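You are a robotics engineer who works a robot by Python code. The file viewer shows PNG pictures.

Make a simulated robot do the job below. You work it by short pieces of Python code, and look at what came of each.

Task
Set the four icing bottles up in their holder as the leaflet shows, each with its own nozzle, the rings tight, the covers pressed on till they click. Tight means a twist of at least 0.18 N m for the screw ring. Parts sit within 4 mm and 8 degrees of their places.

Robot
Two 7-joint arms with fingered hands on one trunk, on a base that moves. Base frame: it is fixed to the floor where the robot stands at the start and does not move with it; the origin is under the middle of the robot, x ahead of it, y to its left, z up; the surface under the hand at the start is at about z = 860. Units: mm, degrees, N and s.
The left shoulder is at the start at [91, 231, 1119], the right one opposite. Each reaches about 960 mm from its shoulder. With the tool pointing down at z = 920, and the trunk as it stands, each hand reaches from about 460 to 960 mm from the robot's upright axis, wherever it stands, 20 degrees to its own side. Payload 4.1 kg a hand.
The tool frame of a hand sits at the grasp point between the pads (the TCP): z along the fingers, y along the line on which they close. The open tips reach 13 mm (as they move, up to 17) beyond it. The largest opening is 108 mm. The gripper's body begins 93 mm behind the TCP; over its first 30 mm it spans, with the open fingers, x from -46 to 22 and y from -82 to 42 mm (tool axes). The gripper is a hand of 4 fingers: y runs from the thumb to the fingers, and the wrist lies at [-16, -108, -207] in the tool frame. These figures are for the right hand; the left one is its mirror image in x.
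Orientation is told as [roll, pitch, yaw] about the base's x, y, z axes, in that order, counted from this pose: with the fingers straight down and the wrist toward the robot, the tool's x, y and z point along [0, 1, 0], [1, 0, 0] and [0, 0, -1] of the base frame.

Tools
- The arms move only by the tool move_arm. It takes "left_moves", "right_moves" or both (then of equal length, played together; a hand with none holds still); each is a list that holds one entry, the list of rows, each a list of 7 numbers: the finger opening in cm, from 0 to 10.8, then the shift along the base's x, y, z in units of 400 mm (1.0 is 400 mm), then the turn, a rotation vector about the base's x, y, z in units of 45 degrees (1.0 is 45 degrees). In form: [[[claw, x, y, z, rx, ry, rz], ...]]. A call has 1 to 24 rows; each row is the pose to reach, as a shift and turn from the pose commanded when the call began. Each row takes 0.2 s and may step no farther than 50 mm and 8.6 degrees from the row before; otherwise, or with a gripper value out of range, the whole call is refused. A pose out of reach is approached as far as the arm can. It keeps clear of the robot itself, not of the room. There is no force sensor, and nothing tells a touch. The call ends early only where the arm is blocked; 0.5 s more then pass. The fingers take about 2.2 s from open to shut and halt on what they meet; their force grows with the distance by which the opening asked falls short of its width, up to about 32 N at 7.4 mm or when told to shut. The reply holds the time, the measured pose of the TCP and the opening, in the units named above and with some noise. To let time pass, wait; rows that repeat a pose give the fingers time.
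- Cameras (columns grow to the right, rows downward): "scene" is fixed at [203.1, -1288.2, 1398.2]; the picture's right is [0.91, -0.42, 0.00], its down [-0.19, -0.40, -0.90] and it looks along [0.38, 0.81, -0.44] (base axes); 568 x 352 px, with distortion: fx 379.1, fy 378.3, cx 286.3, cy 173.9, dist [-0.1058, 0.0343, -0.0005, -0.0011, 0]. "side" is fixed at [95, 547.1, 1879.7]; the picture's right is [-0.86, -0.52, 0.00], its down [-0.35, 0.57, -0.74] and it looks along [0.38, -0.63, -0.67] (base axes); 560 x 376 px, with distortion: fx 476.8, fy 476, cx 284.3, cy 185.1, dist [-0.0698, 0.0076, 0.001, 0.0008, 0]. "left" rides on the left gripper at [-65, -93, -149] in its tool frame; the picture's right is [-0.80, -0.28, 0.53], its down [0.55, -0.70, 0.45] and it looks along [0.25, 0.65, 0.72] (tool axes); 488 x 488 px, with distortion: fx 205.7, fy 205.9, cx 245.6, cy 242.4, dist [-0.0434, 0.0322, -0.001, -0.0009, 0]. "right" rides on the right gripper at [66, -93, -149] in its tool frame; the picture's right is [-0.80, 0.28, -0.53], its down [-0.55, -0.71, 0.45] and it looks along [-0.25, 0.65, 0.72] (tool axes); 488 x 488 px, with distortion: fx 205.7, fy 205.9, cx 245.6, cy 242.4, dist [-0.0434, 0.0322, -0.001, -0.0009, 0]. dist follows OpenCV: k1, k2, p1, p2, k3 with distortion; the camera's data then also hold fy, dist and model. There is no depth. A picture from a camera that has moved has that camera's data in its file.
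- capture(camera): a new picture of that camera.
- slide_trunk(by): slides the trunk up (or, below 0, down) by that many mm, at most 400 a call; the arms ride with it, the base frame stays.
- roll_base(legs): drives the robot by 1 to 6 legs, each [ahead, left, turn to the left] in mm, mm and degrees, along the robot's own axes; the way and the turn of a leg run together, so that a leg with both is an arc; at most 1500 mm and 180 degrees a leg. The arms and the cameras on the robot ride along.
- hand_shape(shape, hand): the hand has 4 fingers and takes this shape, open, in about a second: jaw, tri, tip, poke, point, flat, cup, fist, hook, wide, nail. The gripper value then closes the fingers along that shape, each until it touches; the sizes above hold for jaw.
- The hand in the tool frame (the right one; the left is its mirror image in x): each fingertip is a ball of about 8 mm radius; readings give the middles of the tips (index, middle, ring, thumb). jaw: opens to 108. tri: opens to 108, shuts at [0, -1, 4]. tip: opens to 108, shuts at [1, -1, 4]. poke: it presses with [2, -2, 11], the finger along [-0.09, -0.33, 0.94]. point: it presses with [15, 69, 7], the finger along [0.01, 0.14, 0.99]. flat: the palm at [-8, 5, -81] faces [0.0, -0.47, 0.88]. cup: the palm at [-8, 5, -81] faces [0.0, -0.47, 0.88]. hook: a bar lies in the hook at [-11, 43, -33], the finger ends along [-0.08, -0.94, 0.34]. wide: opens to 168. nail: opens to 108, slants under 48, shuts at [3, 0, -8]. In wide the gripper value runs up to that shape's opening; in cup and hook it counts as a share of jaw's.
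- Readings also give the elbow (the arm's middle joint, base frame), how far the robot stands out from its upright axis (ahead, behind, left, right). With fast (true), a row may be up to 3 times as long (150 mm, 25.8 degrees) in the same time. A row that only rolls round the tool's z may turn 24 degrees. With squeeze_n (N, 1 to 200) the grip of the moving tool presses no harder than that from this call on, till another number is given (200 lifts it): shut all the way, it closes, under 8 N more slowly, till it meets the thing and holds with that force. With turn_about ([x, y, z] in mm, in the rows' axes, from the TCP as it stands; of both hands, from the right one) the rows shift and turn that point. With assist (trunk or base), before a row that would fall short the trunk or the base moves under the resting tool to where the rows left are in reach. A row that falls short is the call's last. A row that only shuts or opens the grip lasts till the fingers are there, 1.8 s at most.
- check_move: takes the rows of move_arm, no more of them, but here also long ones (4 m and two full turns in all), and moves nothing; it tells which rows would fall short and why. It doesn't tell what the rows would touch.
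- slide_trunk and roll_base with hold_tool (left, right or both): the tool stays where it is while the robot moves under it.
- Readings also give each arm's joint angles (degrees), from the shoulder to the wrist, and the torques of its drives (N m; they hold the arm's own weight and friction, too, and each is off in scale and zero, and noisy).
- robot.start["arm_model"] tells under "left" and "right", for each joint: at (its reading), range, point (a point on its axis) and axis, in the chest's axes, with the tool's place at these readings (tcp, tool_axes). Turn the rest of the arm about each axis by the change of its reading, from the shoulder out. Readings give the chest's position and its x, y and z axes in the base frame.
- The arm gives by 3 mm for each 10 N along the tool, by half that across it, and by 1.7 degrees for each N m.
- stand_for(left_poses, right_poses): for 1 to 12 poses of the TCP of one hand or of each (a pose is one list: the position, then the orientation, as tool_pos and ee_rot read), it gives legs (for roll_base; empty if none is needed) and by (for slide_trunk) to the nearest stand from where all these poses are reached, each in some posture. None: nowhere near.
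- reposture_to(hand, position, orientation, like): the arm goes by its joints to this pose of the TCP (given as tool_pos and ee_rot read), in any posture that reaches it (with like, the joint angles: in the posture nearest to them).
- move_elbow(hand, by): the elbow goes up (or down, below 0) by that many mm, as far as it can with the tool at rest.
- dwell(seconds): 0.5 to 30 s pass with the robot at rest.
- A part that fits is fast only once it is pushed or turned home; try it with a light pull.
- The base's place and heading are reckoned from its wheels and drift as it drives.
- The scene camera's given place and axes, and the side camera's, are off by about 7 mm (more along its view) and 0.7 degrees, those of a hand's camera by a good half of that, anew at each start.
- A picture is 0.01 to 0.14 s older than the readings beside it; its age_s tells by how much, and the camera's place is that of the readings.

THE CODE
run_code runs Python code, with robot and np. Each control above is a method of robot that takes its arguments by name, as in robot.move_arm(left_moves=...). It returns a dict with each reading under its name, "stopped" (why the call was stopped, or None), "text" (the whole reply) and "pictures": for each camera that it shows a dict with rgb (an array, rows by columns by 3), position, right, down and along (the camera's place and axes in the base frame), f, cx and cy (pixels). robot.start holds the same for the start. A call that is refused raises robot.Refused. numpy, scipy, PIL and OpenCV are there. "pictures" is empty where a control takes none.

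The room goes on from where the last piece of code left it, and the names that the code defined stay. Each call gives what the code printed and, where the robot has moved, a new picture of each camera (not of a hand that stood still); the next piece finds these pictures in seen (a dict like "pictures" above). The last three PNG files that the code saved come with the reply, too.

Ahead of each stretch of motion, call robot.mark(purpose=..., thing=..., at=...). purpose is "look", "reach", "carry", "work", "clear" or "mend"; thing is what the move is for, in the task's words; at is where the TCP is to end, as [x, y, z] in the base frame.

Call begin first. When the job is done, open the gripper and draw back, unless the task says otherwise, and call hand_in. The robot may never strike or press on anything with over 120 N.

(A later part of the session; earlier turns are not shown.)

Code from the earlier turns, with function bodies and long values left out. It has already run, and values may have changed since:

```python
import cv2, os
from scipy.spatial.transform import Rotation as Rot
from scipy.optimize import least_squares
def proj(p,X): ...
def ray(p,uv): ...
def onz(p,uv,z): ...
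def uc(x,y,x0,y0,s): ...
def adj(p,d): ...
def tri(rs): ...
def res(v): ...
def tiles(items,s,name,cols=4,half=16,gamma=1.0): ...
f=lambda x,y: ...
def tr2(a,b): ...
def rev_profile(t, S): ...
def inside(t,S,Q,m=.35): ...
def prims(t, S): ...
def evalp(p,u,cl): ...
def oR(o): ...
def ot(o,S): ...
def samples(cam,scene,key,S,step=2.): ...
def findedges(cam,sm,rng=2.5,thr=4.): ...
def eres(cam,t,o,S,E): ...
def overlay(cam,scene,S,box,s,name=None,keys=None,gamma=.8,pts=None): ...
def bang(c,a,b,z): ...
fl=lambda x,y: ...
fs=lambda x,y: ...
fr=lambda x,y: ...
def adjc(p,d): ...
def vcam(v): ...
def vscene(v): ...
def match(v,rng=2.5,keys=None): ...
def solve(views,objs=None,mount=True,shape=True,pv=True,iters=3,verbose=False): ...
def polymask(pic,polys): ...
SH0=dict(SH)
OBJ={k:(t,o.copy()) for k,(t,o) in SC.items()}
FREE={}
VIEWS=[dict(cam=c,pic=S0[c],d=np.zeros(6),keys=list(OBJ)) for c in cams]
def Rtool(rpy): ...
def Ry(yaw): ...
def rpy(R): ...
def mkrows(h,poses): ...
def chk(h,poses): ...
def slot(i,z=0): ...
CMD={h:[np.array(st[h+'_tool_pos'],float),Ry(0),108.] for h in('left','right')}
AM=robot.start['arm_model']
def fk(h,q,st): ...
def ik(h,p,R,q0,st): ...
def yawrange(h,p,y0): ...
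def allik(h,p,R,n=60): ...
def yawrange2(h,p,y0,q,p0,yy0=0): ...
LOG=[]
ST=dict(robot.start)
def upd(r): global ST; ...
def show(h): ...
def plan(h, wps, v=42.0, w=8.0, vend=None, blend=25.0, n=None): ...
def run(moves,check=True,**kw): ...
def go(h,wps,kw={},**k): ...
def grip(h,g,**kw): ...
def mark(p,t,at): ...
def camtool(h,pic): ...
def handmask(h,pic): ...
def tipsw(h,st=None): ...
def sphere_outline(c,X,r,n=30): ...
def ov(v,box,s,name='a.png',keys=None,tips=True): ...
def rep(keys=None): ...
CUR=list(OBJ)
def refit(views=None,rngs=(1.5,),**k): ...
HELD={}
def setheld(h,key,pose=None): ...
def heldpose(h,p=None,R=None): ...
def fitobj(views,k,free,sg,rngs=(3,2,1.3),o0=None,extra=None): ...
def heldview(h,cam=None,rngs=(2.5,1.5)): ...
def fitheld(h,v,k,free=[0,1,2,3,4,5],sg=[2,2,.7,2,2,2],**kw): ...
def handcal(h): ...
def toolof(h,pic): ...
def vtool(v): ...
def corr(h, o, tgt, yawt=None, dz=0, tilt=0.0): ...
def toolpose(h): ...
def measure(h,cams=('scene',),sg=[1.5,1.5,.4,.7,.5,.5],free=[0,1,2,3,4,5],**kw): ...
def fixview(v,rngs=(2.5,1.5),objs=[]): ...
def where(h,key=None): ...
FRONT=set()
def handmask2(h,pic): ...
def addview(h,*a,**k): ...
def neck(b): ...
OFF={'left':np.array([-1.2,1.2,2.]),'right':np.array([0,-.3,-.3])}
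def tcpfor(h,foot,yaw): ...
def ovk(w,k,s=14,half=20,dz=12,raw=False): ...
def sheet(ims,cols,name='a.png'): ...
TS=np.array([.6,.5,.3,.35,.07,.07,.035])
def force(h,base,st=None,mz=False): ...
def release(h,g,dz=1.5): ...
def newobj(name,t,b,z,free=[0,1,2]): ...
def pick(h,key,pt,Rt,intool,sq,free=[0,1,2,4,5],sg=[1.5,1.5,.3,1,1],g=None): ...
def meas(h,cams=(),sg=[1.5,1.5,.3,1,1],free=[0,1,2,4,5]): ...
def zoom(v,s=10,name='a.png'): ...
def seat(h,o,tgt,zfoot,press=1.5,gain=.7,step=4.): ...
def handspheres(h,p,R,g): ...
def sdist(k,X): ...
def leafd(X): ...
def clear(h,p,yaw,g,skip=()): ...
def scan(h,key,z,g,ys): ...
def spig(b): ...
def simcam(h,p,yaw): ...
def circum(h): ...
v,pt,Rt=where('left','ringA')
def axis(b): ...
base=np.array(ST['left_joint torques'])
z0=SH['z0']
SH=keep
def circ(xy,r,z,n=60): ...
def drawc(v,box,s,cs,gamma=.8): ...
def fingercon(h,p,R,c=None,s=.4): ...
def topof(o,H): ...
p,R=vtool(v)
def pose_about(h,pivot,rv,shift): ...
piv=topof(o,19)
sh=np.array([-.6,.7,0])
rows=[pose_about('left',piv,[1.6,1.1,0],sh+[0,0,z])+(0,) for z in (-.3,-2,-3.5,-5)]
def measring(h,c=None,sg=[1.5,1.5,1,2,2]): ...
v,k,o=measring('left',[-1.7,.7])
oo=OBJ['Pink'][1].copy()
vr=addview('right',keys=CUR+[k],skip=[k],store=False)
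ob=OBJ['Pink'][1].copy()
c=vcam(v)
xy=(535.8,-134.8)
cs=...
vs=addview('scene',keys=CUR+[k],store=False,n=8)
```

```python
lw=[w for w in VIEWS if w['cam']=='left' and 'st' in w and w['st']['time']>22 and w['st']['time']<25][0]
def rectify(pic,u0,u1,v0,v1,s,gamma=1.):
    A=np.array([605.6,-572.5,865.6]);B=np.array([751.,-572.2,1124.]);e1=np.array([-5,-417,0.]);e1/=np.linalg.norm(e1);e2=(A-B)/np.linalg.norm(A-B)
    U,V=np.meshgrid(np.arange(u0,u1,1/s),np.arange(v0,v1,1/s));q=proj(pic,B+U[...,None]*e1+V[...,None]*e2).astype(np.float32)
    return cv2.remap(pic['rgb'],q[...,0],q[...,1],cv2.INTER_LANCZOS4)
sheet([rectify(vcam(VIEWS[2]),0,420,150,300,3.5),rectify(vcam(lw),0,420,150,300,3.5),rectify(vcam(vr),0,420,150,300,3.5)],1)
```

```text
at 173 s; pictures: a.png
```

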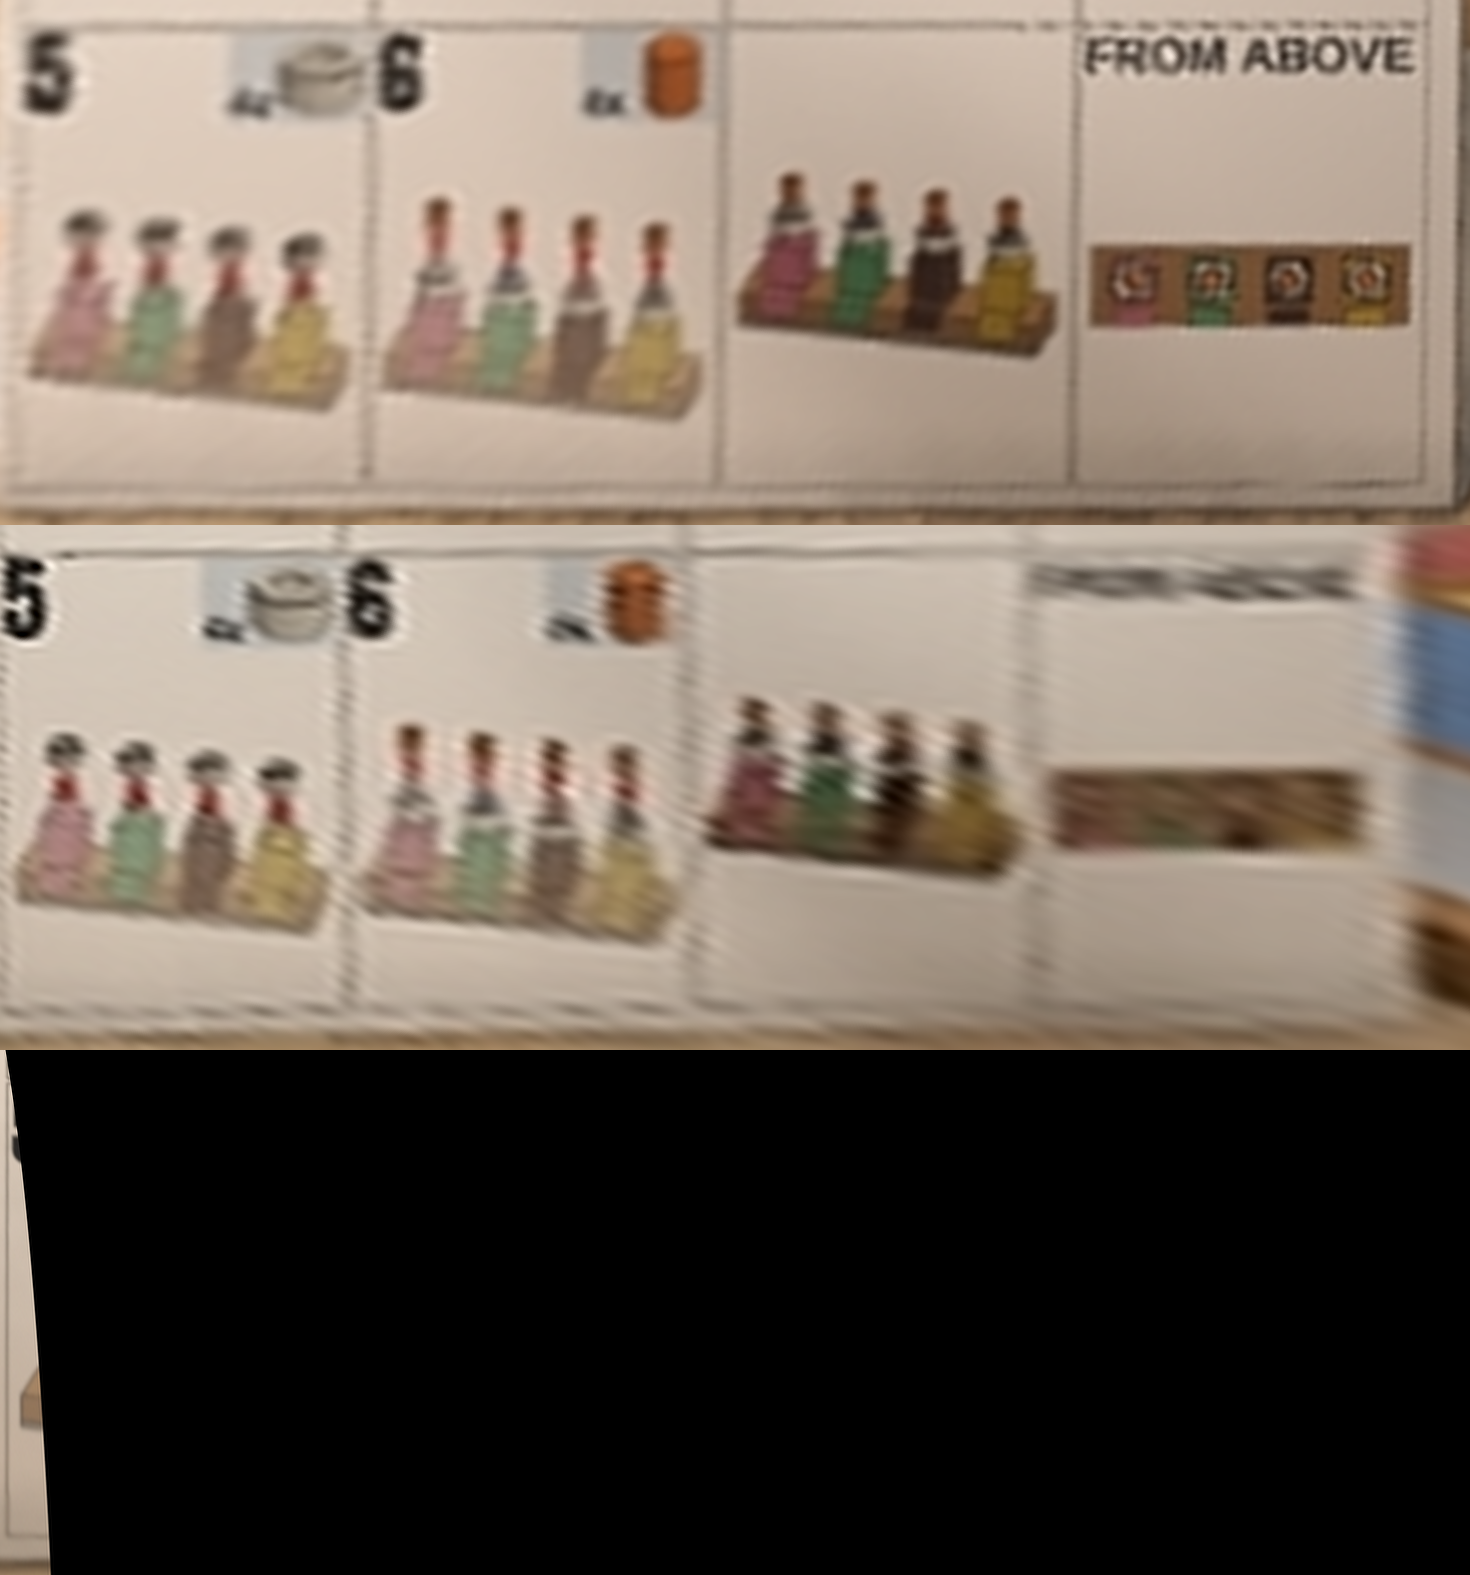

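```python
def turnrows(h,ang,shift=(0,0,0),step=8.3,pivot=None):
    c0,R0,g=CMD[h];n=int(np.ceil(abs(ang)/step+.4));sp=np.ones(n)
    if n>3: sp[0]=sp[-1]=.8
    u=np.cumsum(sp)/sp.sum();pv=c0+R0@(HELD[h]['p'] if pivot is None else pivot);out=[]
    for x in u:
        dR=Rot.from_euler('z',ang*x,degrees=True);out.append((pv+dR.apply(c0-pv)+np.array(shift)*x,dR.as_matrix()@R0,g))
    return out
mark('work','screw ring for the pink bottle',CMD['left'][0]+[0,0,-12])
HELD['left']['p']=np.array([-2.,.8,13.])
run({'left':turnrows('left',-24,(-.5,1.1,0),step=6)});show('left');print(force('left',base,mz=True))
v,k,o=measring('left',[-1.7,.7]);sheet([ov(v,(220,245,310,335),8,None,tips=False,keys=[])],1)
```

```text
left t 174.7 pos [532.6, -135.9, 989.2] rot [1.8, -1.6, 51.0] open 31.0 cmd [ 534.92 -135.7   988.83] [ 1.48 -1.26 50.98] 0
  tips [[-9.5, 24.1, 4.1], [9.0, 21.5, 3.9], [27.5, -5.2, -70.5], [0.9, -24.2, 2.7]] q [129.9, 11.7, -99.5, 96.3, 108.0, -91.5, 149.5] tq [19.9, 13.97, 5.99, -5.25, -0.96, -0.9, 0.04]
[ 1.48  0.77 -1.23 -0.09]
fit held43 [ 535.46 -134.92  105.21   80.97   -1.13   -2.28] sd [0.18 0.31 0.48 0.72 0.62] n [89] med [0.25]
   tcp [ 533.19 -134.15  990.06] off [-1.73  1.55  1.23] in tool [-2.65  0.48 12.76] top [ 534.71 -134.55  996.22]
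at 175 s; pictures: scene, left, side, a.png
```

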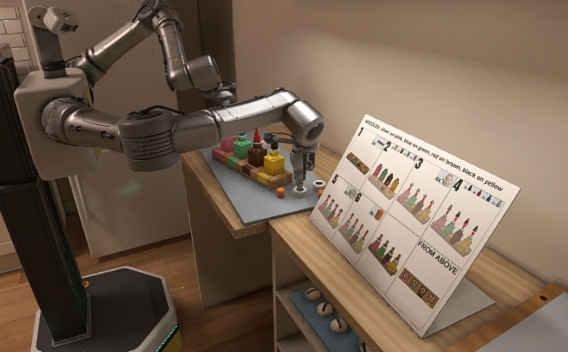

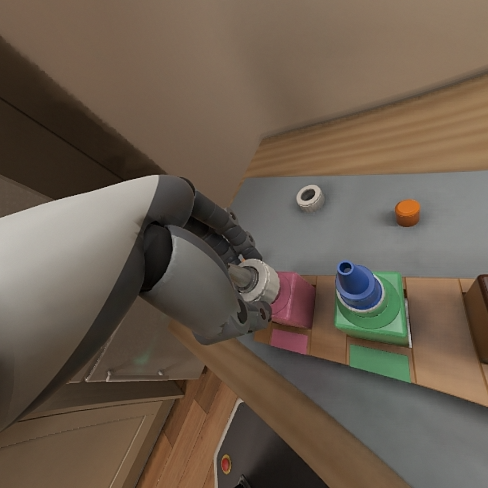

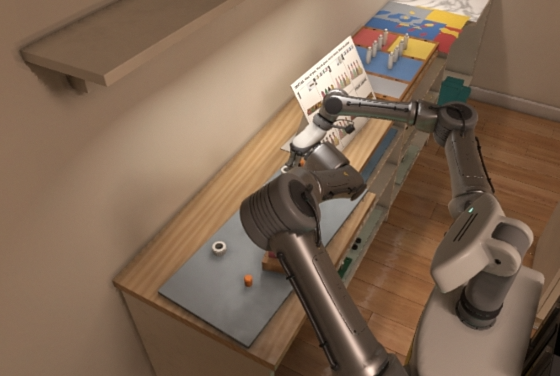

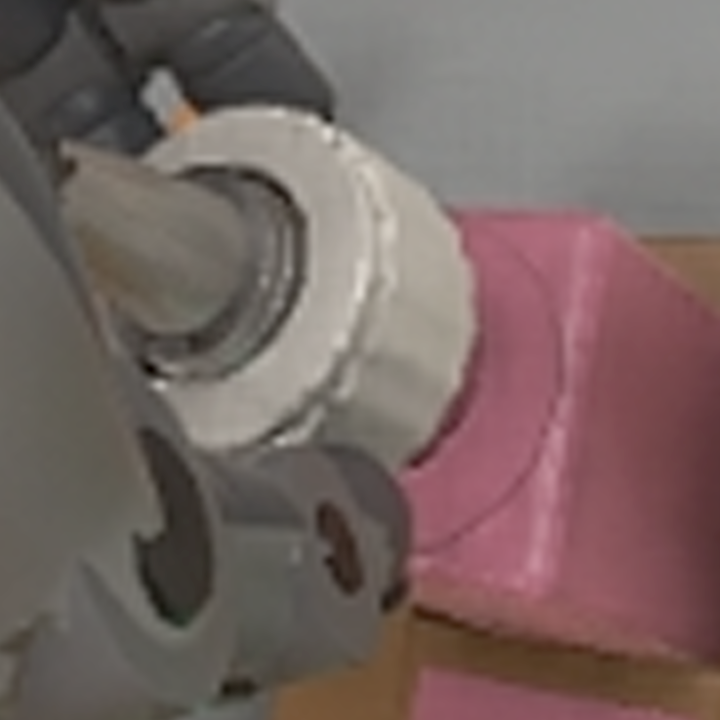

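```python
base=np.array(ST['left_joint torques'])
rows=[pose_about('left',topof(o,12),np.array([.6,1.3,0])*u,np.array([.5*u,0,z]))+(0,) for u,z in ((.6,-1.5),(1,-4),(1,-6))]
run({'left':rows},check=False);show('left');print(force('left',base,mz=True))
v,k,o=measring('left',[-1.7,.7]);sheet([ov(v,(220,245,310,335),8,None,tips=False,keys=[])],1)
```

```text
left t 175.8 pos [534.2, -134.2, 987.9] rot [2.7, -1.0, 51.2] open 31.6 cmd [ 535.45 -135.71  982.87] [ 2.86 -0.91 50.96] 0
  tips [[-9.5, 23.4, 3.3], [9.0, 21.5, 3.9], [27.5, -5.2, -70.5], [0.9, -24.2, 2.7]] q [129.1, 11.5, -99.4, 94.9, 108.5, -92.0, 148.1] tq [14.79, 10.56, 3.56, -2.97, 0.31, -0.16, -0.13]
[-0.53 -1.59 11.39  0.09]
fit held44 [ 536.6  -134.89  104.18   81.13   -1.2    -0.76] sd [0.18 0.34 0.5  0.85 0.8 ] n [78] med [0.22]
   tcp [ 534.77 -134.35  988.61] off [-0.68  1.35  5.74] in tool [-2.39  0.55 12.3 ] top [ 536.35 -134.49  995.21]
at 176 s; pictures: scene, side, a.png
```

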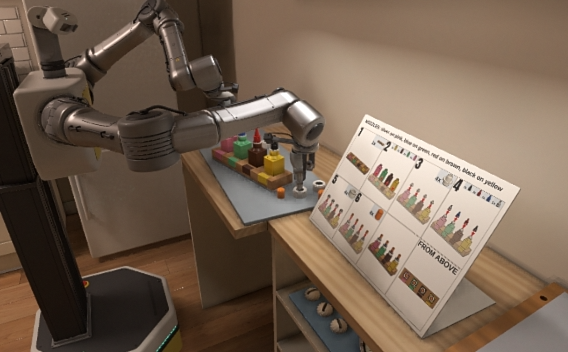

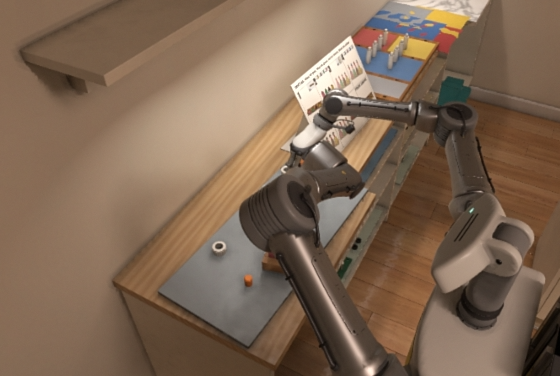

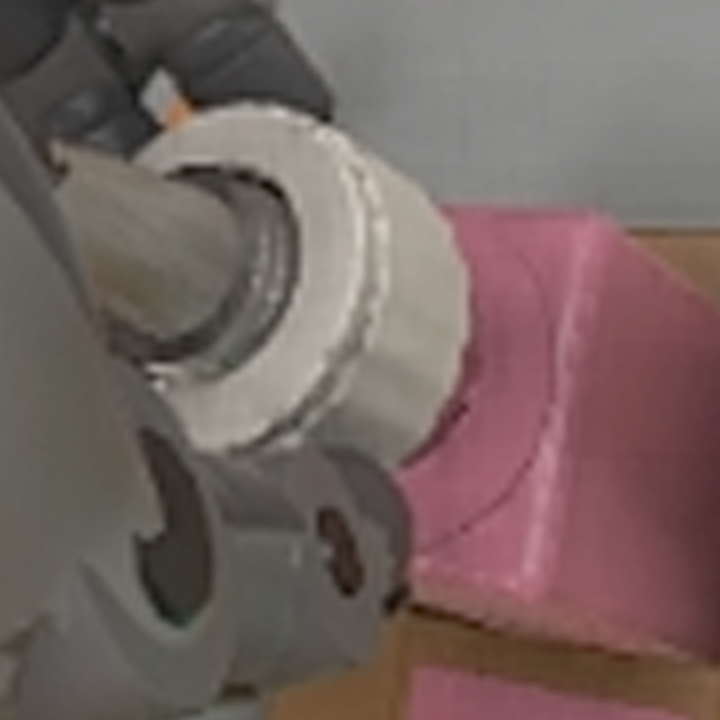

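```python
HELD['left']['p']=np.array([-2.1,.7,12.5])
c0,R0,g=CMD['left'];run({'left':[(p_+[0,0,1.5],R_,g_) for p_,R_,g_ in turnrows('left',-90,(0,0,0))]});show('left')
v,k,o=measring('left',[-1.7,.7]);sheet([ov(v,(220,245,310,335),8,None,tips=False,keys=[])],1)
```

```text
left t 178.9 pos [536.6, -133.1, 987.9] rot [2.9, -1.1, -39.0] open 30.0 cmd [ 537.39 -134.23  984.37] [  2.86  -0.91 -39.04] 0
  tips [[-10.3, 23.8, 3.3], [9.0, 21.5, 3.9], [27.5, -5.2, -70.5], [0.9, -22.9, 2.6]] q [118.8, 35.4, -100.8, 121.0, 64.0, -49.5, 86.8] tq [18.82, 7.68, 6.2, -2.93, -0.45, -0.3, -0.07]
fit held45 [ 535.43 -135.16  103.01   -9.08   -0.83    0.02] sd [0.32 0.23 0.51 0.69 0.72] n [91] med [0.33]
   tcp [ 535.82 -133.27  987.56] off [-1.57  0.96  3.18] in tool [-2.34  0.64 12.43] top [ 535.44 -134.88  994.04]
at 179 s; pictures: scene, left, side, a.png
```

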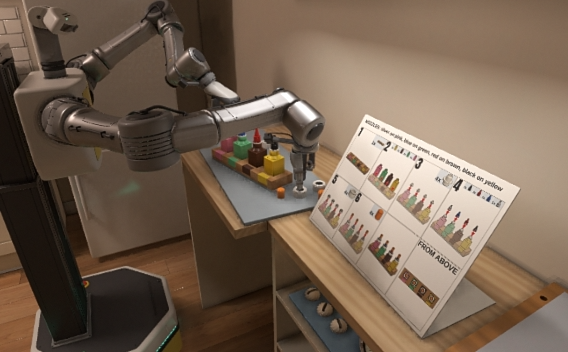

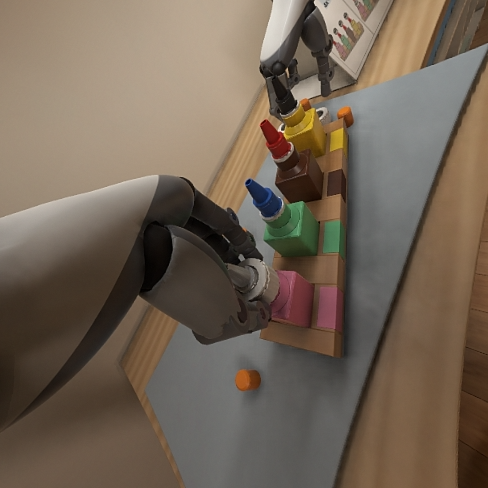

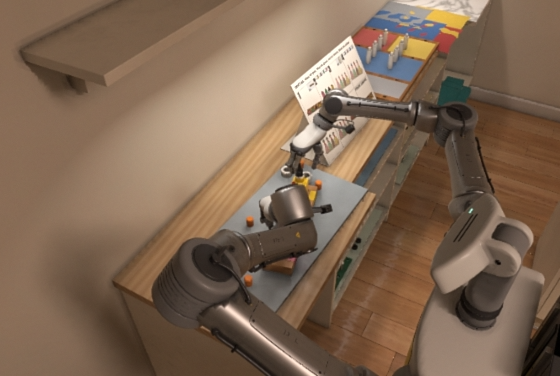

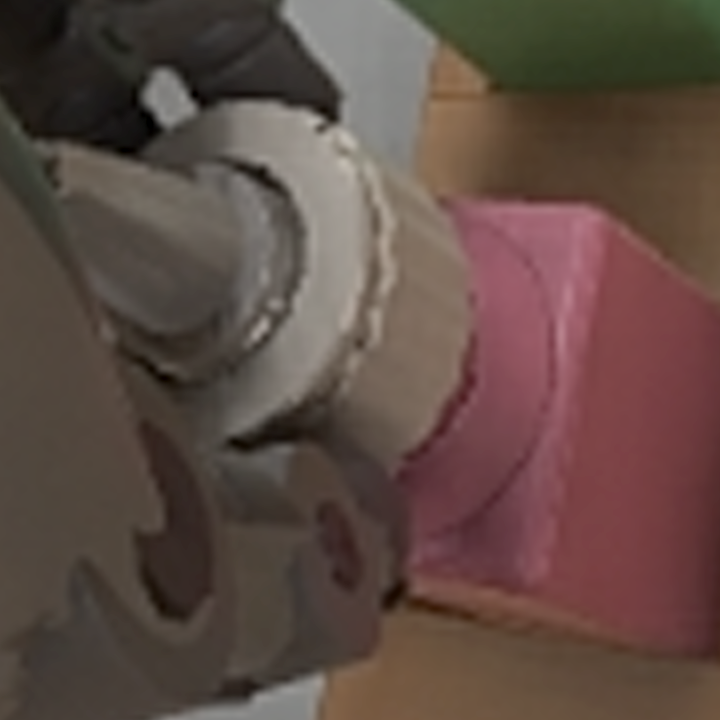

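```python
def regress(h,st):
    m=AM[h];q=st[h+'_joint angles'];R=np.eye(3);t=np.zeros(3);pts=[];axs=[];Rs=[]
    C=np.array(st['chest axes']).T
    for j in range(7):
        a=np.array(m['axis'][j]);a=a/np.linalg.norm(a);p=np.array(m['point'][j])
        pts.append(C@(R@p+t)/1000);axs.append(C@R@a)
        Rj=Rot.from_rotvec(a*np.radians(q[j]-m['at'][j])).as_matrix();t=R@(p-Rj@p)+t;R=R@Rj;Rs.append(C@R)
    Y=np.zeros((7,28));g=np.array([0,0,9.81])
    for j in range(7):
        w=np.cross(g,axs[j])
        for i in range(j,7):
            Y[j,4*i]=w@(pts[i]-pts[j]);Y[j,4*i+1:4*i+4]=w@Rs[i]
    return Y
GM={}
def fitgrav(h,logs):
    Y=np.array([regress(h,s) for s in logs]);T=np.array([s[h+'_joint torques'] for s in logs])
    pr=np.tile([2.,.3,.3,.3],7)
    def f(x):
        r=((Y@x[:28])*(1+x[28:35])+x[35:]-T)/TS
        return np.r_[(np.sign(r)*np.sqrt(2*np.log1p(r*r/2))).ravel(),(x[:28]-np.tile([1,0,0,0],7))/pr,x[28:35]/.05,x[35:]/(TS*1.5)]
    x0=np.linalg.lstsq(np.vstack([(Y/TS[None,:,None]).reshape(-1,28),np.diag(1/pr)]),np.r_[(T/TS).ravel(),np.tile([1,0,0,0],7)/pr],rcond=None)[0]
    so=least_squares(f,np.r_[x0,np.zeros(14)]);GM[h]=so.x;r=(Y@so.x[:28])*(1+so.x[28:35])+so.x[35:]-T
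    print(h,len(logs),'mad',np.median(abs(r),0)*1.48,'scale',so.x[28:35],'zero',so.x[35:]);return r
def wrench(h,st=None):
    st=st or ST;x=GM[h];d=-((np.array(st[h+'_joint torques'])-x[35:])/(1+x[28:35])-regress(h,st)@x[:28])
    P,R,pts,ax=fk(h,st[h+'_joint angles'],st);J=np.c_[np.cross(ax,(P-pts)/1000.),ax]
    A=J/TS2[:,None];Hh=A.T@A+np.diag([1/25.,1/25.,1/900.,1/.05**2,1/.05**2,1.]);return np.linalg.solve(Hh,A.T@(d/TS2)),np.sqrt(np.diag(np.linalg.inv(Hh)))
TS2=np.array([.5,.4,.25,.3,.06,.06,.035])
def uniq(h):
    out=[];
    for s in LOG:
        if h+'_joint torques' in s and s['time']<168.9: out.append(s)
    return out
for h in('left','right'): fitgrav(h,uniq(h))
for s in LOG[-9:]: print(s['time'],wrench('left',s)[0])
print(wrench('left')[1])
```

```text
left 83 mad [0.43 0.46 0.16 0.16 0.06 0.03 0.03] scale [ 0.01  0.01 -0.   -0.03 -0.    0.02 -0.  ] zero [-0.07 -0.03  0.04 -0.23  0.03 -0.03 -0.02]
right 83 mad [0.26 0.36 0.07 0.13 0.02 0.03 0.02] scale [ 0.01 -0.04  0.01  0.02 -0.    0.01 -0.01] zero [-0.17  0.19  0.19 -0.17  0.    0.11 -0.09]
162.3 [ 0.06 -0.1  -0.31 -0.02  0.01 -0.02]
164.6 [-0.3   0.03  0.07  0.    0.   -0.  ]
168.7 [ 0.26  0.05 -0.25 -0.   -0.01  0.05]
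170.6 [-0.88 -1.27 11.09 -0.01  0.    0.05]
171.7 [ 0.31  0.27 -0.02 -0.    0.01 -0.03]
173.0 [ 0.47 -0.53  5.57 -0.   -0.01  0.03]
174.7 [ 1.32  0.14 -1.25  0.01 -0.01 -0.04]
175.8 [ 0.65 -1.56 10.28  0.01 -0.01  0.05]
178.9 [ 0.55 -1.8   3.29  0.    0.    0.05]
[0.6  0.58 0.67 0.05 0.05 0.05]
at 179 s; pictures: none, as the robot has not moved
```

```python
def turn(h,ang,dz=0,sh=(0,0),**kw):
    run({h:turnrows(h,ang,(sh[0],sh[1],dz))},**kw);w=wrench(h)[0]
    print('yaw',ST[h+'_ee_rot'][2],'pos',ST[h+'_tool_pos'],'cmd',CMD[h][0],'open',ST[h+'_opening'],'tips',np.array(ST[h+'_fingertips'])[[0,1,3]].tolist(),'W',w[[0,1,2,5]],'q',ST[h+'_joint angles']);return w
turn('left',-90,-1.3)
v,k,o=measring('left',[-1.7,.7]);sheet([ov(v,(220,245,310,335),8,None,tips=False,keys=[])],1)
```

```text
yaw -128.9 pos [537.4, -135.1, 986.4] cmd [ 538.82 -136.52  983.07] open 31.6 tips [[-9.5, 23.7, 4.0], [10.0, 22.5, 3.5], [0.9, -22.9, 2.6]] W [ 1.87 -2.06  5.38 -0.  ] q [98.7, 29.9, -71.2, 89.5, 130.1, -66.7, -54.5]
fit held46 [ 534.47 -134.04  102.32  -98.87   -0.11    0.06] sd [0.2  0.32 0.5  0.73 0.64] n [95] med [0.31]
   tcp [ 536.42 -134.19  986.15] off [-2.4   2.33  3.08] in tool [-2.23  0.83 11.72] top [ 534.49 -134.    993.36]
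at 182 s; pictures: scene, left, side, a.png
```

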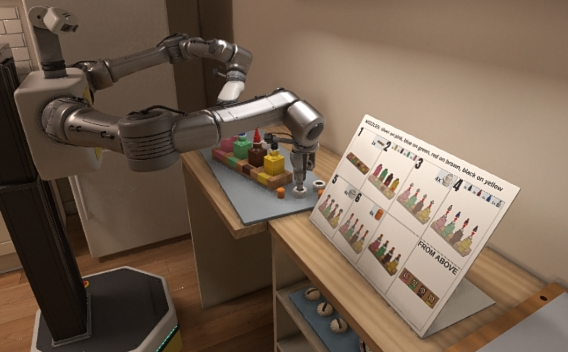

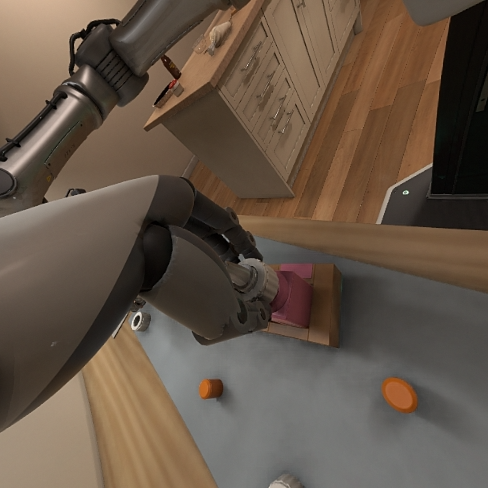

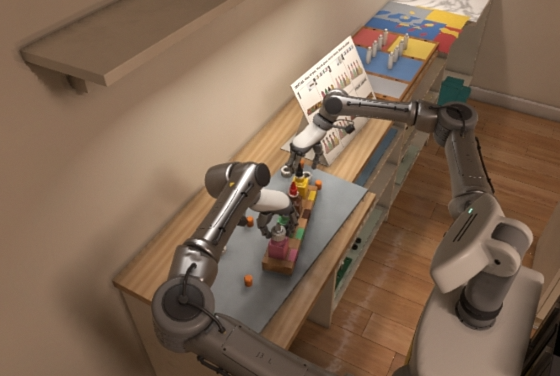

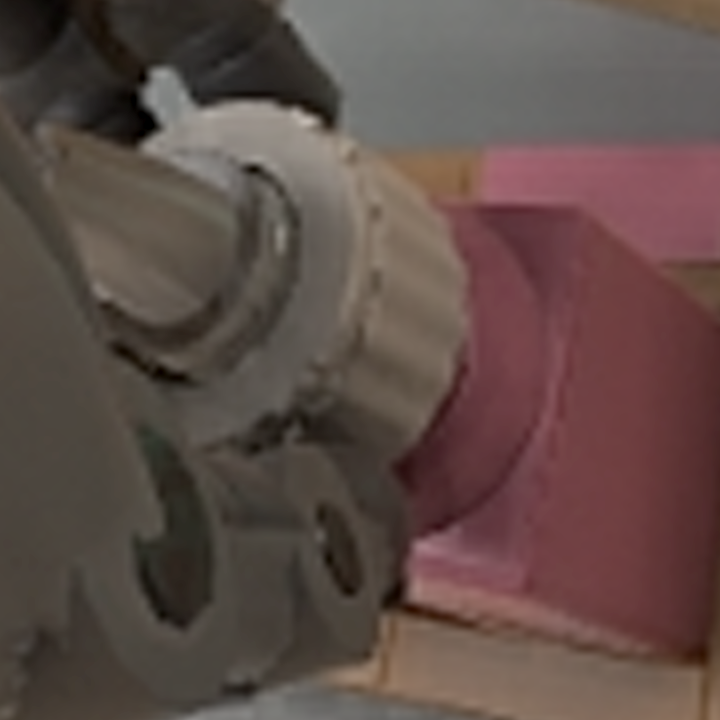

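```python
turn('left',-66,-.3,(.9,-.7))
v,k,o=measring('left',[-1.7,.7]);sheet([ov(v,(220,245,310,335),8,None,tips=False,keys=[])],1)
```

```text
yaw 165.0 pos [536.2, -137.3, 986.3] cmd [ 538.36 -138.82  982.77] open 31.6 tips [[-10.2, 24.6, 3.8], [9.0, 22.5, 4.1], [0.9, -22.9, 2.6]] W [-0.85  2.72  2.33  0.04] q [104.1, 8.1, -69.1, 57.0, 133.6, -113.8, -115.4]
fit held47 [ 536.55 -134.29  102.21 -164.92    1.27    0.26] sd [0.33 0.18 0.51 0.64 0.69] n [87] med [0.21]
   tcp [ 537.13 -136.67  985.9 ] off [-1.23  2.15  3.12] in tool [-2.77  0.91 11.55] top [ 536.64 -134.72  993.23]
at 184 s; pictures: scene, left, side, a.png
```

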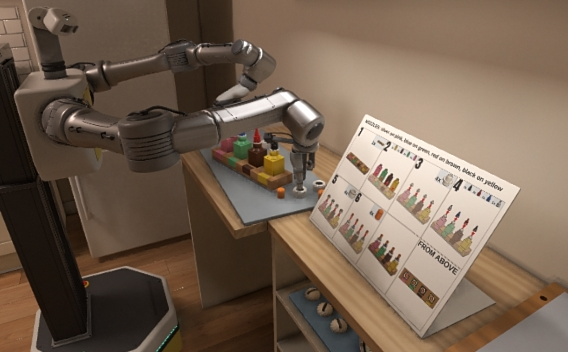

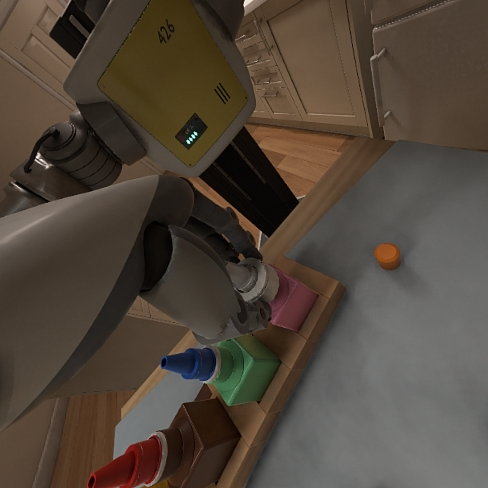

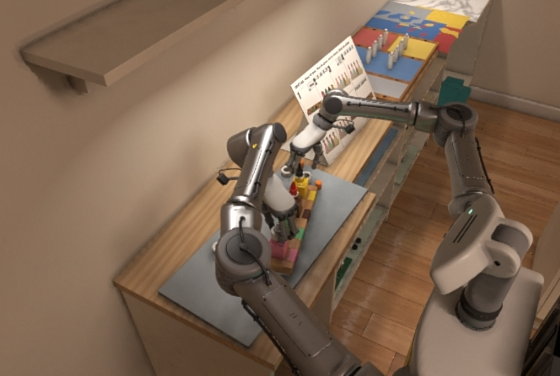

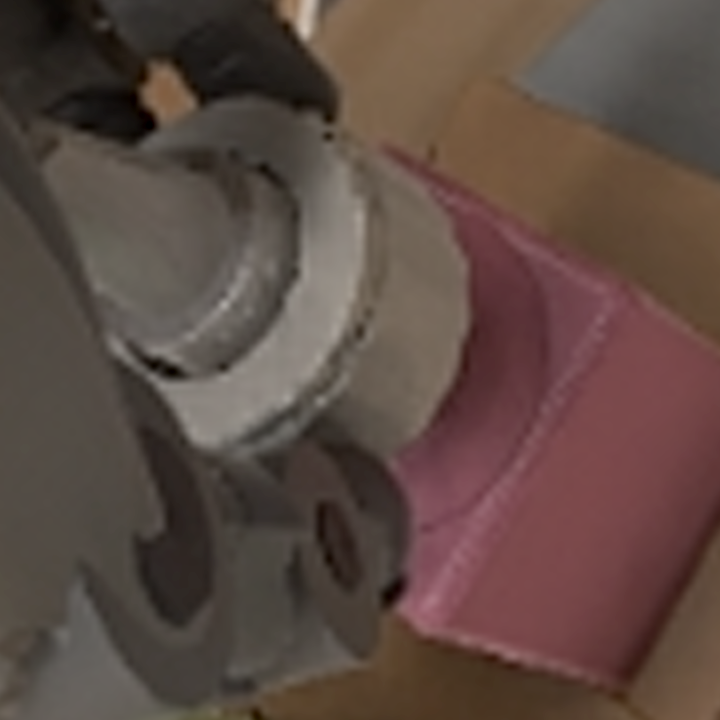

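```python
YAW={}
def rewind(h,centre,zfoot,y_from,y_to,sq,gopen=50,step=15.,gz=14.):
    # open, level and centre, roll back, close
    tg=np.r_[centre[:2],SH['z0']+zfoot+gz]-OFF[h];c0,R0,g=CMD[h]
    rows=[(c0+[0,0,.7],R0,0),(c0+[0,0,.7],R0,gopen)]
    run({h:rows},check=False)
    n=int(np.ceil(abs(y_to-y_from)/step));sp=np.ones(n+1);sp[0]=.4;sp[-1]=.25;sp[-2]=.7;u=np.cumsum(sp)/sp.sum()
    rows=[(tg,Ry(y_from+(y_to-y_from)*x),gopen) for x in u]
    for a in range(0,len(rows),11): run({h:rows[a:a+11]}) if abs(y_to-y_from)>1000 else None
    runbig(h,rows,y_from,y_to,u)
def runbig(h,rows,y_from,y_to,u):
    # rows as one call; rotation vectors given unwrapped about z
    p0,R0,_=CMD[h];rr=mkrows(h,rows)
    for r_,x in zip(rr,u):
        w=np.array(r_[4:7])*45;a=np.linalg.norm(w);want=(y_to-y_from)*x
        if a>1e-6 and abs(want)>170:
            alt=w*(a-360)/a
            if abs(alt[2]-want)<abs(w[2]-want): r_[4:7]=list(alt/45)
    c=robot.check_move(**{h+'_moves':[rr]})
    if 'fall short' in c['text']: raise Exception(c['text'])
    r=upd(robot.move_arm(**{h+'_moves':[rr]}));CMD[h]=[np.array(rows[-1][0]),rows[-1][1],rows[-1][2]]
    if r.get('stopped') or 'short' in r['text']: print(r['text']);raise Exception('stopped')
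print([clear('left',np.r_[axis('Pink')[:2],988],y,50,['Pink','InsP','NozP']) for y in range(-195,80,30)])
rewind('left',axis('Pink'),102,-195,75,10);show('left')
OBJ['RingP']=('ring',np.r_[axis('Pink')[:2],102,0,0,0]);FRONT.add('RingP');CUR.append('RingP');FREE['RingP']=[0,1,2]
v=addview('left',skip=['RingP']);fixview(v);v['skip'].discard('RingP');pt,Rt=vtool(v)
o=fitobj([v],'RingP',[0,1,2],[1,1,2]);print(pt,Rt.T@(ot(o,SH)-pt));sheet([ov(v,(220,245,310,335),8,None)],1)
```

```text
[(37.2, 'Green'), (40.0, 'NozG'), (26.8, 'NozG'), (20.1, 'NozG'), (18.1, 'NozG'), (19.5, 'NozG'), (33.0, 'Green'), (46.5, 'Green'), (43.6, 'Green'), (29.9, 'NozG')]
Traceback (most recent call last):
  File "code87", line 25, in <module>
    rewind('left',axis('Pink'),102,-195,75,10);show('left')
    ~~~~~~^^^^^^^^^^^^^^^^^^^^^^^^^^^^^^^^^^^^
  File "code87", line 11, in rewind
    runbig(h,rows,y_from,y_to,u)
    ~~~~~~^^^^^^^^^^^^^^^^^^^^^^
  File "code87", line 21, in runbig
    if 'fall short' in c['text']: raise Exception(c['text'])
                                  ^^^^^^^^^^^^^^^^^^^^^^^^^^
Exception: left hand would fall short: row 11, 12, 13, 14, 15, 16, 17, 18, 19 (row 11: the arm would meet the robot's body; short by 1.0 mm and 7.0 degrees; another posture of the arm reaches the last pose; with assist the robot looks for a place from which the rows are in reach)
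left fingertips at the last pose, as now bent (base frame): [[554.0, -106.0, 984.0], [536.0, -102.0, 984.0], [508.0, -136.0, 1049.0], [525.0, -166.0, 985.0]]
at 186 s; pictures: scene, left, side
```

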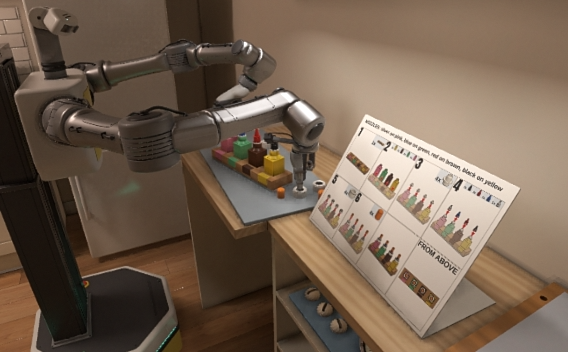

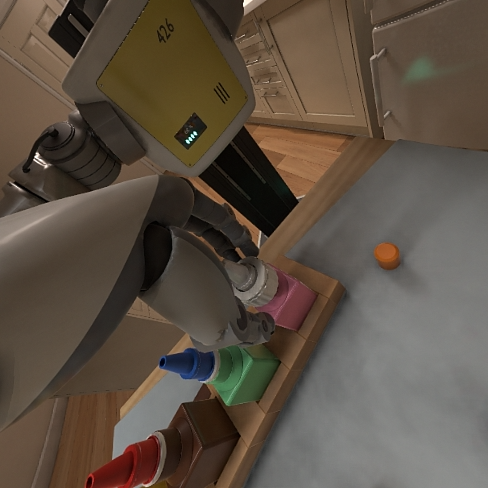

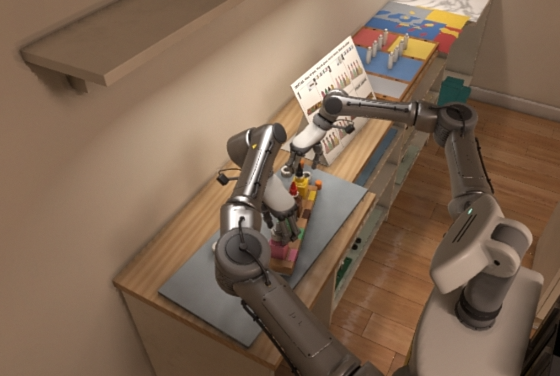

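```python
def unwrap_rows(h,rows,wants):
    rr=mkrows(h,rows)
    for r_,want in zip(rr,wants):
        w=np.array(r_[4:7])*45;a=np.linalg.norm(w)
        if a>1e-6 and abs(want)>150:
            alt=w*(a-360)/a
            if abs(alt[2]-want)<abs(w[2]-want): r_[4:7]=list(alt/45)
    return rr
tg=np.r_[axis('Pink')[:2],SH['z0']+102+14]-OFF['left']
for ys in (np.arange(-187,-10,8.),np.arange(-180,76,15.),np.arange(-183,76,12.)):
    rr=unwrap_rows('left',[(tg,Ry(y),50) for y in ys],ys+195)
    print(ys[-1],robot.check_move(left_moves=[rr])['text'].split('\n')[0][:250])
q=np.array(ST['left_joint angles'])
for y in np.arange(-180,76,15.):
    q,e=ik('left',tg,Ry(y),q,ST);print(y,q.round(),round(e,1),fk('left',q,ST)[2][3].round())
```

```text
-11.0 left hand would fall short: row 20, 21, 22, 23 (row 20: the arm would meet the robot's body; short by 1.0 mm and 5.0 degrees; another posture of the arm reaches the last pose; with assist the robot looks for a place from which the rows are in reach)
75.0 left hand would fall short: row 11, 12, 13, 14, 15, 16, 17, 18 (row 11: the arm would meet the robot's body; short by 0.0 mm and 11.0 degrees; another posture of the arm reaches the last pose; with assist the robot looks for a place from which the ro
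69.0 left hand would fall short: row 14, 15, 16, 17, 18, 19, 20, 21, 22 (row 14: the arm would meet the robot's body; short by 1.0 mm and 14.0 degrees; another posture of the arm reaches the last pose; with assist the robot looks for a place from which th
-180.0 [  98.    9.  -60.   61.  127. -111.  -97.] 0.0 [ 461.  134. 1159.]
-165.0 [  90.   11.  -49.   68.  118. -109.  -79.] 0.0 [ 470.  159. 1115.]
-150.0 [  85.   13.  -43.   76.  113. -103.  -63.] 0.0 [ 472.  184. 1087.]
-135.0 [ 82.  15. -42.  84. 107. -96. -48.] 0.0 [ 473.  210. 1069.]
-120.0 [ 79.  19. -43.  92. 102. -89. -33.] 0.0 [ 473.  236. 1058.]
-105.0 [ 78.  22. -45.  99.  94. -82. -16.] 0.0 [ 471.  258. 1053.]
-90.0 [ 77.  24. -47. 106.  84. -79.   2.] 0.0 [ 469.  273. 1051.]
-75.0 [ 77.  25. -50. 111.  74. -79.  21.] 0.0 [ 468.  280. 1051.]
-60.0 [ 77.  25. -52. 115.  65. -82.  39.] 0.0 [ 469.  277. 1051.]
-45.0 [ 78.  23. -55. 117.  57. -89.  56.] 0.0 [ 470.  265. 1054.]
-30.0 [ 80.  21. -57. 117.  52. -97.  71.] 0.0 [ 472.  246. 1059.]
-15.0 [  82.   19.  -59.  116.   51. -106.   86.] 0.0 [ 474.  225. 1071.]
0.0 [  87.   17.  -64.  114.   55. -111.  103.] 0.0 [ 475.  207. 1101.]
15.0 [  95.   17.  -70.  110.   65. -112.  121.] 0.0 [ 472.  189. 1151.]
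30.0 [ 103.   16.  -75.  106.   76. -112.  136.] 0.0 [ 463.  166. 1194.]
45.0 [ 108.   14.  -79.   99.   87. -112.  149.] 0.0 [ 450.  141. 1223.]
60.0 [ 113.   11.  -82.   92.   97. -112.  159.] 0.2 [ 437.  117. 1243.]
75.0 [ 116.    9.  -86.   84.  107. -112.  169.] 0.2 [ 425.   94. 1255.]
at 186 s; pictures: scene, side
```

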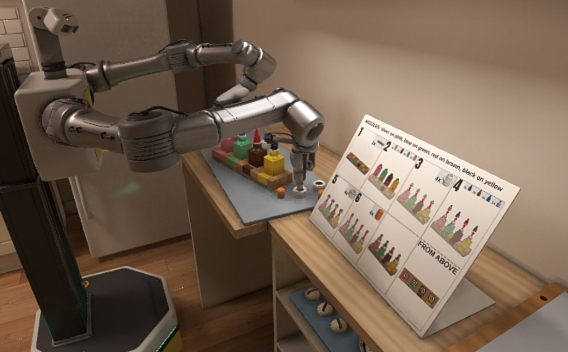

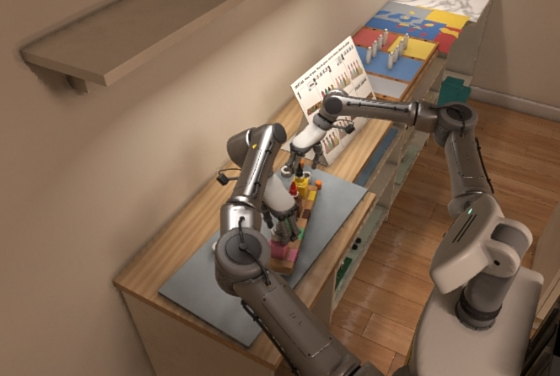

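```python
def rollrows(tg,y_from,y_to,g,step=15.,ease=True):
    n=int(np.ceil(abs(y_to-y_from)/step));sp=np.ones(n+1);sp[0]=.4;sp[-1]=.3;sp[-2]=.8;u=np.cumsum(sp)/sp.sum()
    ys=y_from+(y_to-y_from)*u;return [(np.array(tg),Ry(y),g) for y in ys],ys-y_from
def roll(h,tg,y_from,y_to,g,do=True,**k):
    rows,w=rollrows(tg,y_from,y_to,g,**k);rr=unwrap_rows(h,rows,w)
    c=robot.check_move(**{h+'_moves':[rr]})
    if 'fall short' in c['text']: print(c['text'].split('\n')[0][:250]);return False
    if not do: return True
    r=upd(robot.move_arm(**{h+'_moves':[rr]}));CMD[h]=[np.array(rows[-1][0]),rows[-1][1],g]
    if r.get('stopped') or 'short' in r['text']: print(r['text']);raise Exception('stopped')
    return True
print(roll('left',tg,-195,-90,50));show('left');print(ST['left_elbow'])
print(roll('left',tg,-90,75,50,do=False))
```

```text
True
left t 188.6 pos [535.1, -135.2, 987.4] rot [-0.1, 0.1, -90.0] open 49.2 cmd [ 538.   -136.58  986.43] [  0.   0. -90.] 50
  tips [[-10.6, 31.4, 4.5], [10.3, 31.9, 4.2], [26.6, -8.1, -59.6], [3.1, -32.2, 2.8]] q [120.7, 35.4, -100.6, 105.0, 131.1, -29.3, -16.0] tq [22.04, 8.22, 7.69, -4.92, -0.61, 0.76, 0.04]
[412.6, 260.7, 1331.6]
True
at 189 s; pictures: scene, left, side
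```

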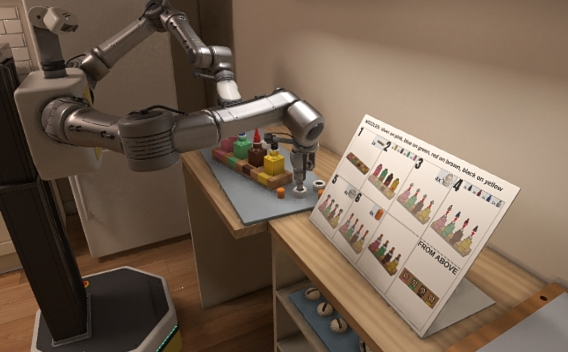

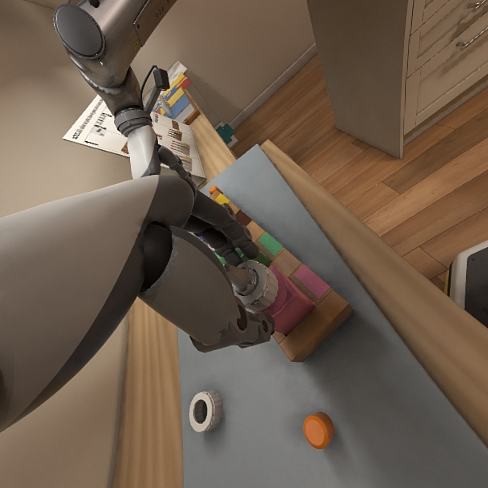

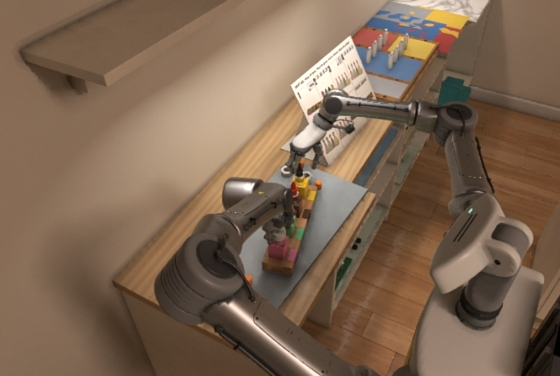

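```python
print(roll('left',tg,-90,75,50));show('left');print(ST['left_elbow'])
OBJ['RingP']=('ring',np.r_[axis('Pink')[:2],102,0,0,0]);FRONT.add('RingP');FREE['RingP']=[0,1,2]
if 'RingP' not in CUR: CUR.append('RingP')
def ringlook(h,key):
    v=addview(h,skip=[key]);fixview(v);v['skip'].discard(key);pt,Rt=vtool(v)
    o=fitobj([v],key,[0,1,2],[.7,.7,2]);v['skip'].add(key);v['E'].pop(key,None);print('tcp',pt,'ring in tool',Rt.T@(ot(o,SH)-pt));return v,pt,Rt
v,pt,Rt=ringlook('left','RingP');sheet([ov(v,(220,245,310,335),8,None)],1)
```

```text
True
left t 192.1 pos [535.2, -135.8, 987.8] rot [0.3, 0.0, 75.3] open 49.2 cmd [ 538.   -136.58  986.43] [ 0.  0. 75.] 50
  tips [[-10.6, 31.4, 4.5], [10.3, 31.9, 4.2], [26.6, -8.1, -59.6], [3.1, -32.2, 2.8]] q [129.4, 7.4, -100.5, 84.0, 121.0, -97.6, 163.0] tq [19.6, 14.13, 4.98, -5.63, -0.93, -0.96, 0.01]
[376.3, 67.8, 1320.6]
fit RingP [ 536.82 -135.51  102.98    0.      0.      0.  ] sd [0.14 0.37 0.63] n [109] med [0.26]
tcp [ 535.74 -133.98  988.38] ring in tool [-1.5  -1.2  13.37]
at 192 s; pictures: scene, left, side, a.png
```

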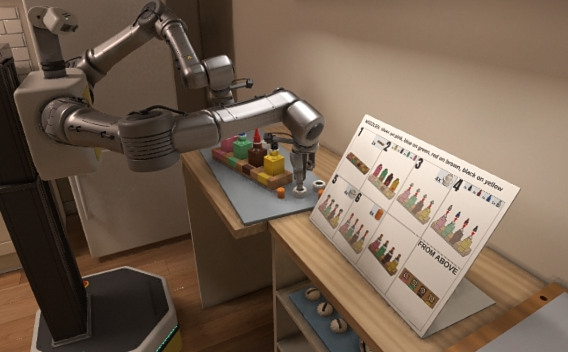

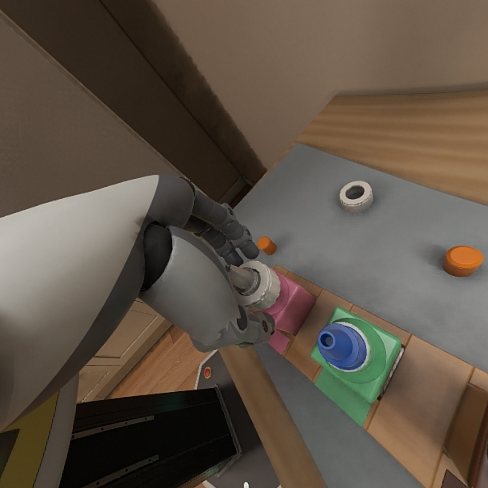

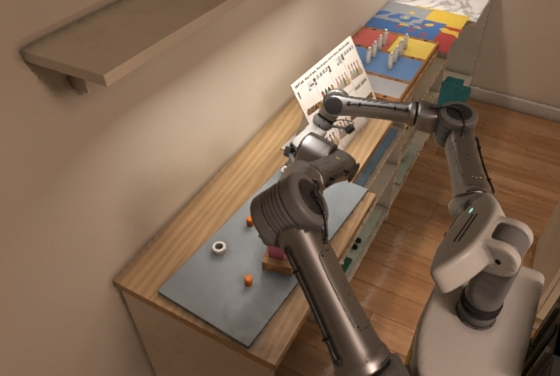

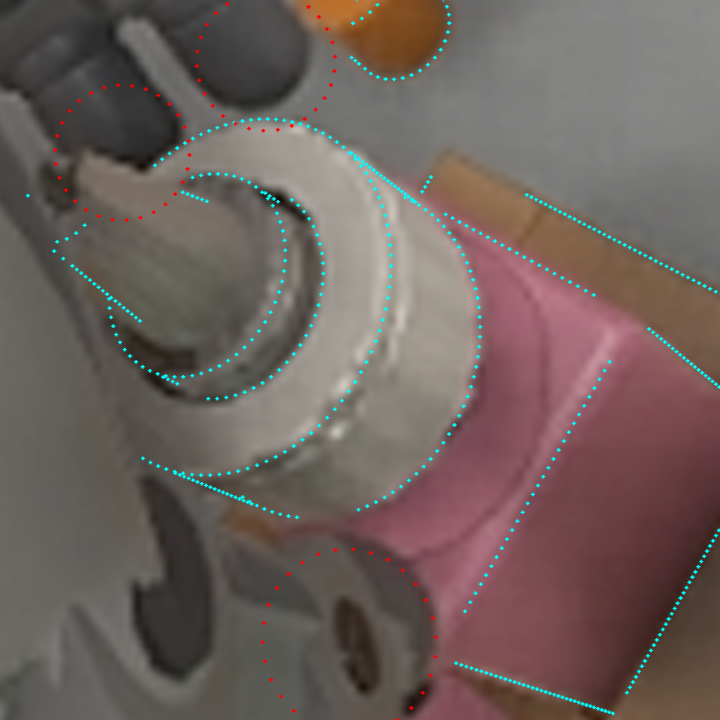

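```python
c0,R0,g=CMD['left'];c1=c0+[1.,-.9,0]
run({'left':[(c1,R0,44),(c1,R0,0)]},check=False,squeeze_n=16);show('left');print(wrench('left')[0],circum('left'))
HELD['left'].update(p=np.r_[circum('left')[0]*.5,14.],R=R0.T)
if 'RingP' in CUR: CUR.remove('RingP')
yaw=75
for i in range(5):
    w=turn('left',-45,-.45);yaw-=45
    if w[5]>.15: break
v,k,o=measring('left');sheet([ov(v,(220,245,310,335),8,None,tips=False,keys=[])],1)
```

```text
left t 194.3 pos [538.2, -135.8, 988.8] rot [0.4, 0.0, 75.3] open 29.5 cmd [ 539.   -137.48  986.43] [ 0.  0. 75.] 0
  tips [[-10.0, 21.8, 2.9], [9.0, 23.0, 4.7], [27.0, -6.8, -69.3], [1.0, -24.0, 3.8]] q [129.3, 7.2, -100.6, 83.3, 120.9, -97.9, 162.6] tq [21.02, 15.34, 5.18, -5.72, -1.19, -1.03, 0.11]
[ 0.16  0.32 -1.9   0.01 -0.   -0.06] (array([0.9, 0.2]), np.float64(24.197684363988092))
yaw 30.1 pos [536.3, -136.0, 987.8] cmd [ 538.73 -137.71  985.98] open 28.3 tips [[-9.8, 21.5, 5.0], [9.4, 22.0, 4.3], [1.0, -24.0, 3.8]] W [ 0.26  0.5  -0.21 -0.02] q [129.2, 17.9, -100.2, 106.7, 95.4, -81.1, 138.8]
yaw -14.9 pos [535.9, -135.8, 987.4] cmd [ 538.38 -137.68  985.53] open 28.5 tips [[-10.3, 21.3, 4.7], [9.4, 22.0, 4.3], [1.0, -24.0, 3.8]] W [-1.02 -0.04  0.29 -0.02] q [124.0, 30.1, -102.2, 119.3, 71.2, -59.8, 109.2]
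yaw -60.0 pos [533.8, -136.5, 987.5] cmd [ 538.15 -137.41  985.08] open 28.6 tips [[-10.5, 22.7, 4.4], [9.4, 22.1, 5.7], [2.4, -24.4, 2.0]] W [-0.62  0.52 -0.53 -0.  ] q [119.4, 37.7, -103.4, 117.5, 76.0, -31.1, 58.5]
yaw -105.1 pos [536.5, -134.9, 987.4] cmd [ 538.18 -137.06  984.63] open 29.3 tips [[-9.8, 20.6, 4.1], [8.9, 22.5, 3.9], [1.5, -23.7, 2.8]] W [-0.75  0.74  2.21 -0.  ] q [102.6, 34.7, -78.4, 99.8, 121.3, -51.0, -25.9]
yaw -150.1 pos [536.3, -135.5, 985.9] cmd [ 538.45 -136.83  984.18] open 29.3 tips [[-9.8, 20.6, 4.1], [8.9, 22.5, 3.9], [1.5, -23.7, 2.8]] W [-0.53 -0.19  0.44 -0.03] q [98.1, 21.0, -66.3, 75.9, 132.6, -87.5, -72.7]
fit held48 [ 535.36 -134.71   99.37  134.84   -0.17    0.01] sd [0.28 0.28 0.53 0.68 0.89] n [78] med [0.23]
   tcp [ 535.83 -134.12  985.57] off [-2.62  2.71  1.39] in tool [ 0.19  0.59 14.18] top [ 535.36 -134.66  990.4 ]
at 203 s; pictures: scene, left, side, a.png
```

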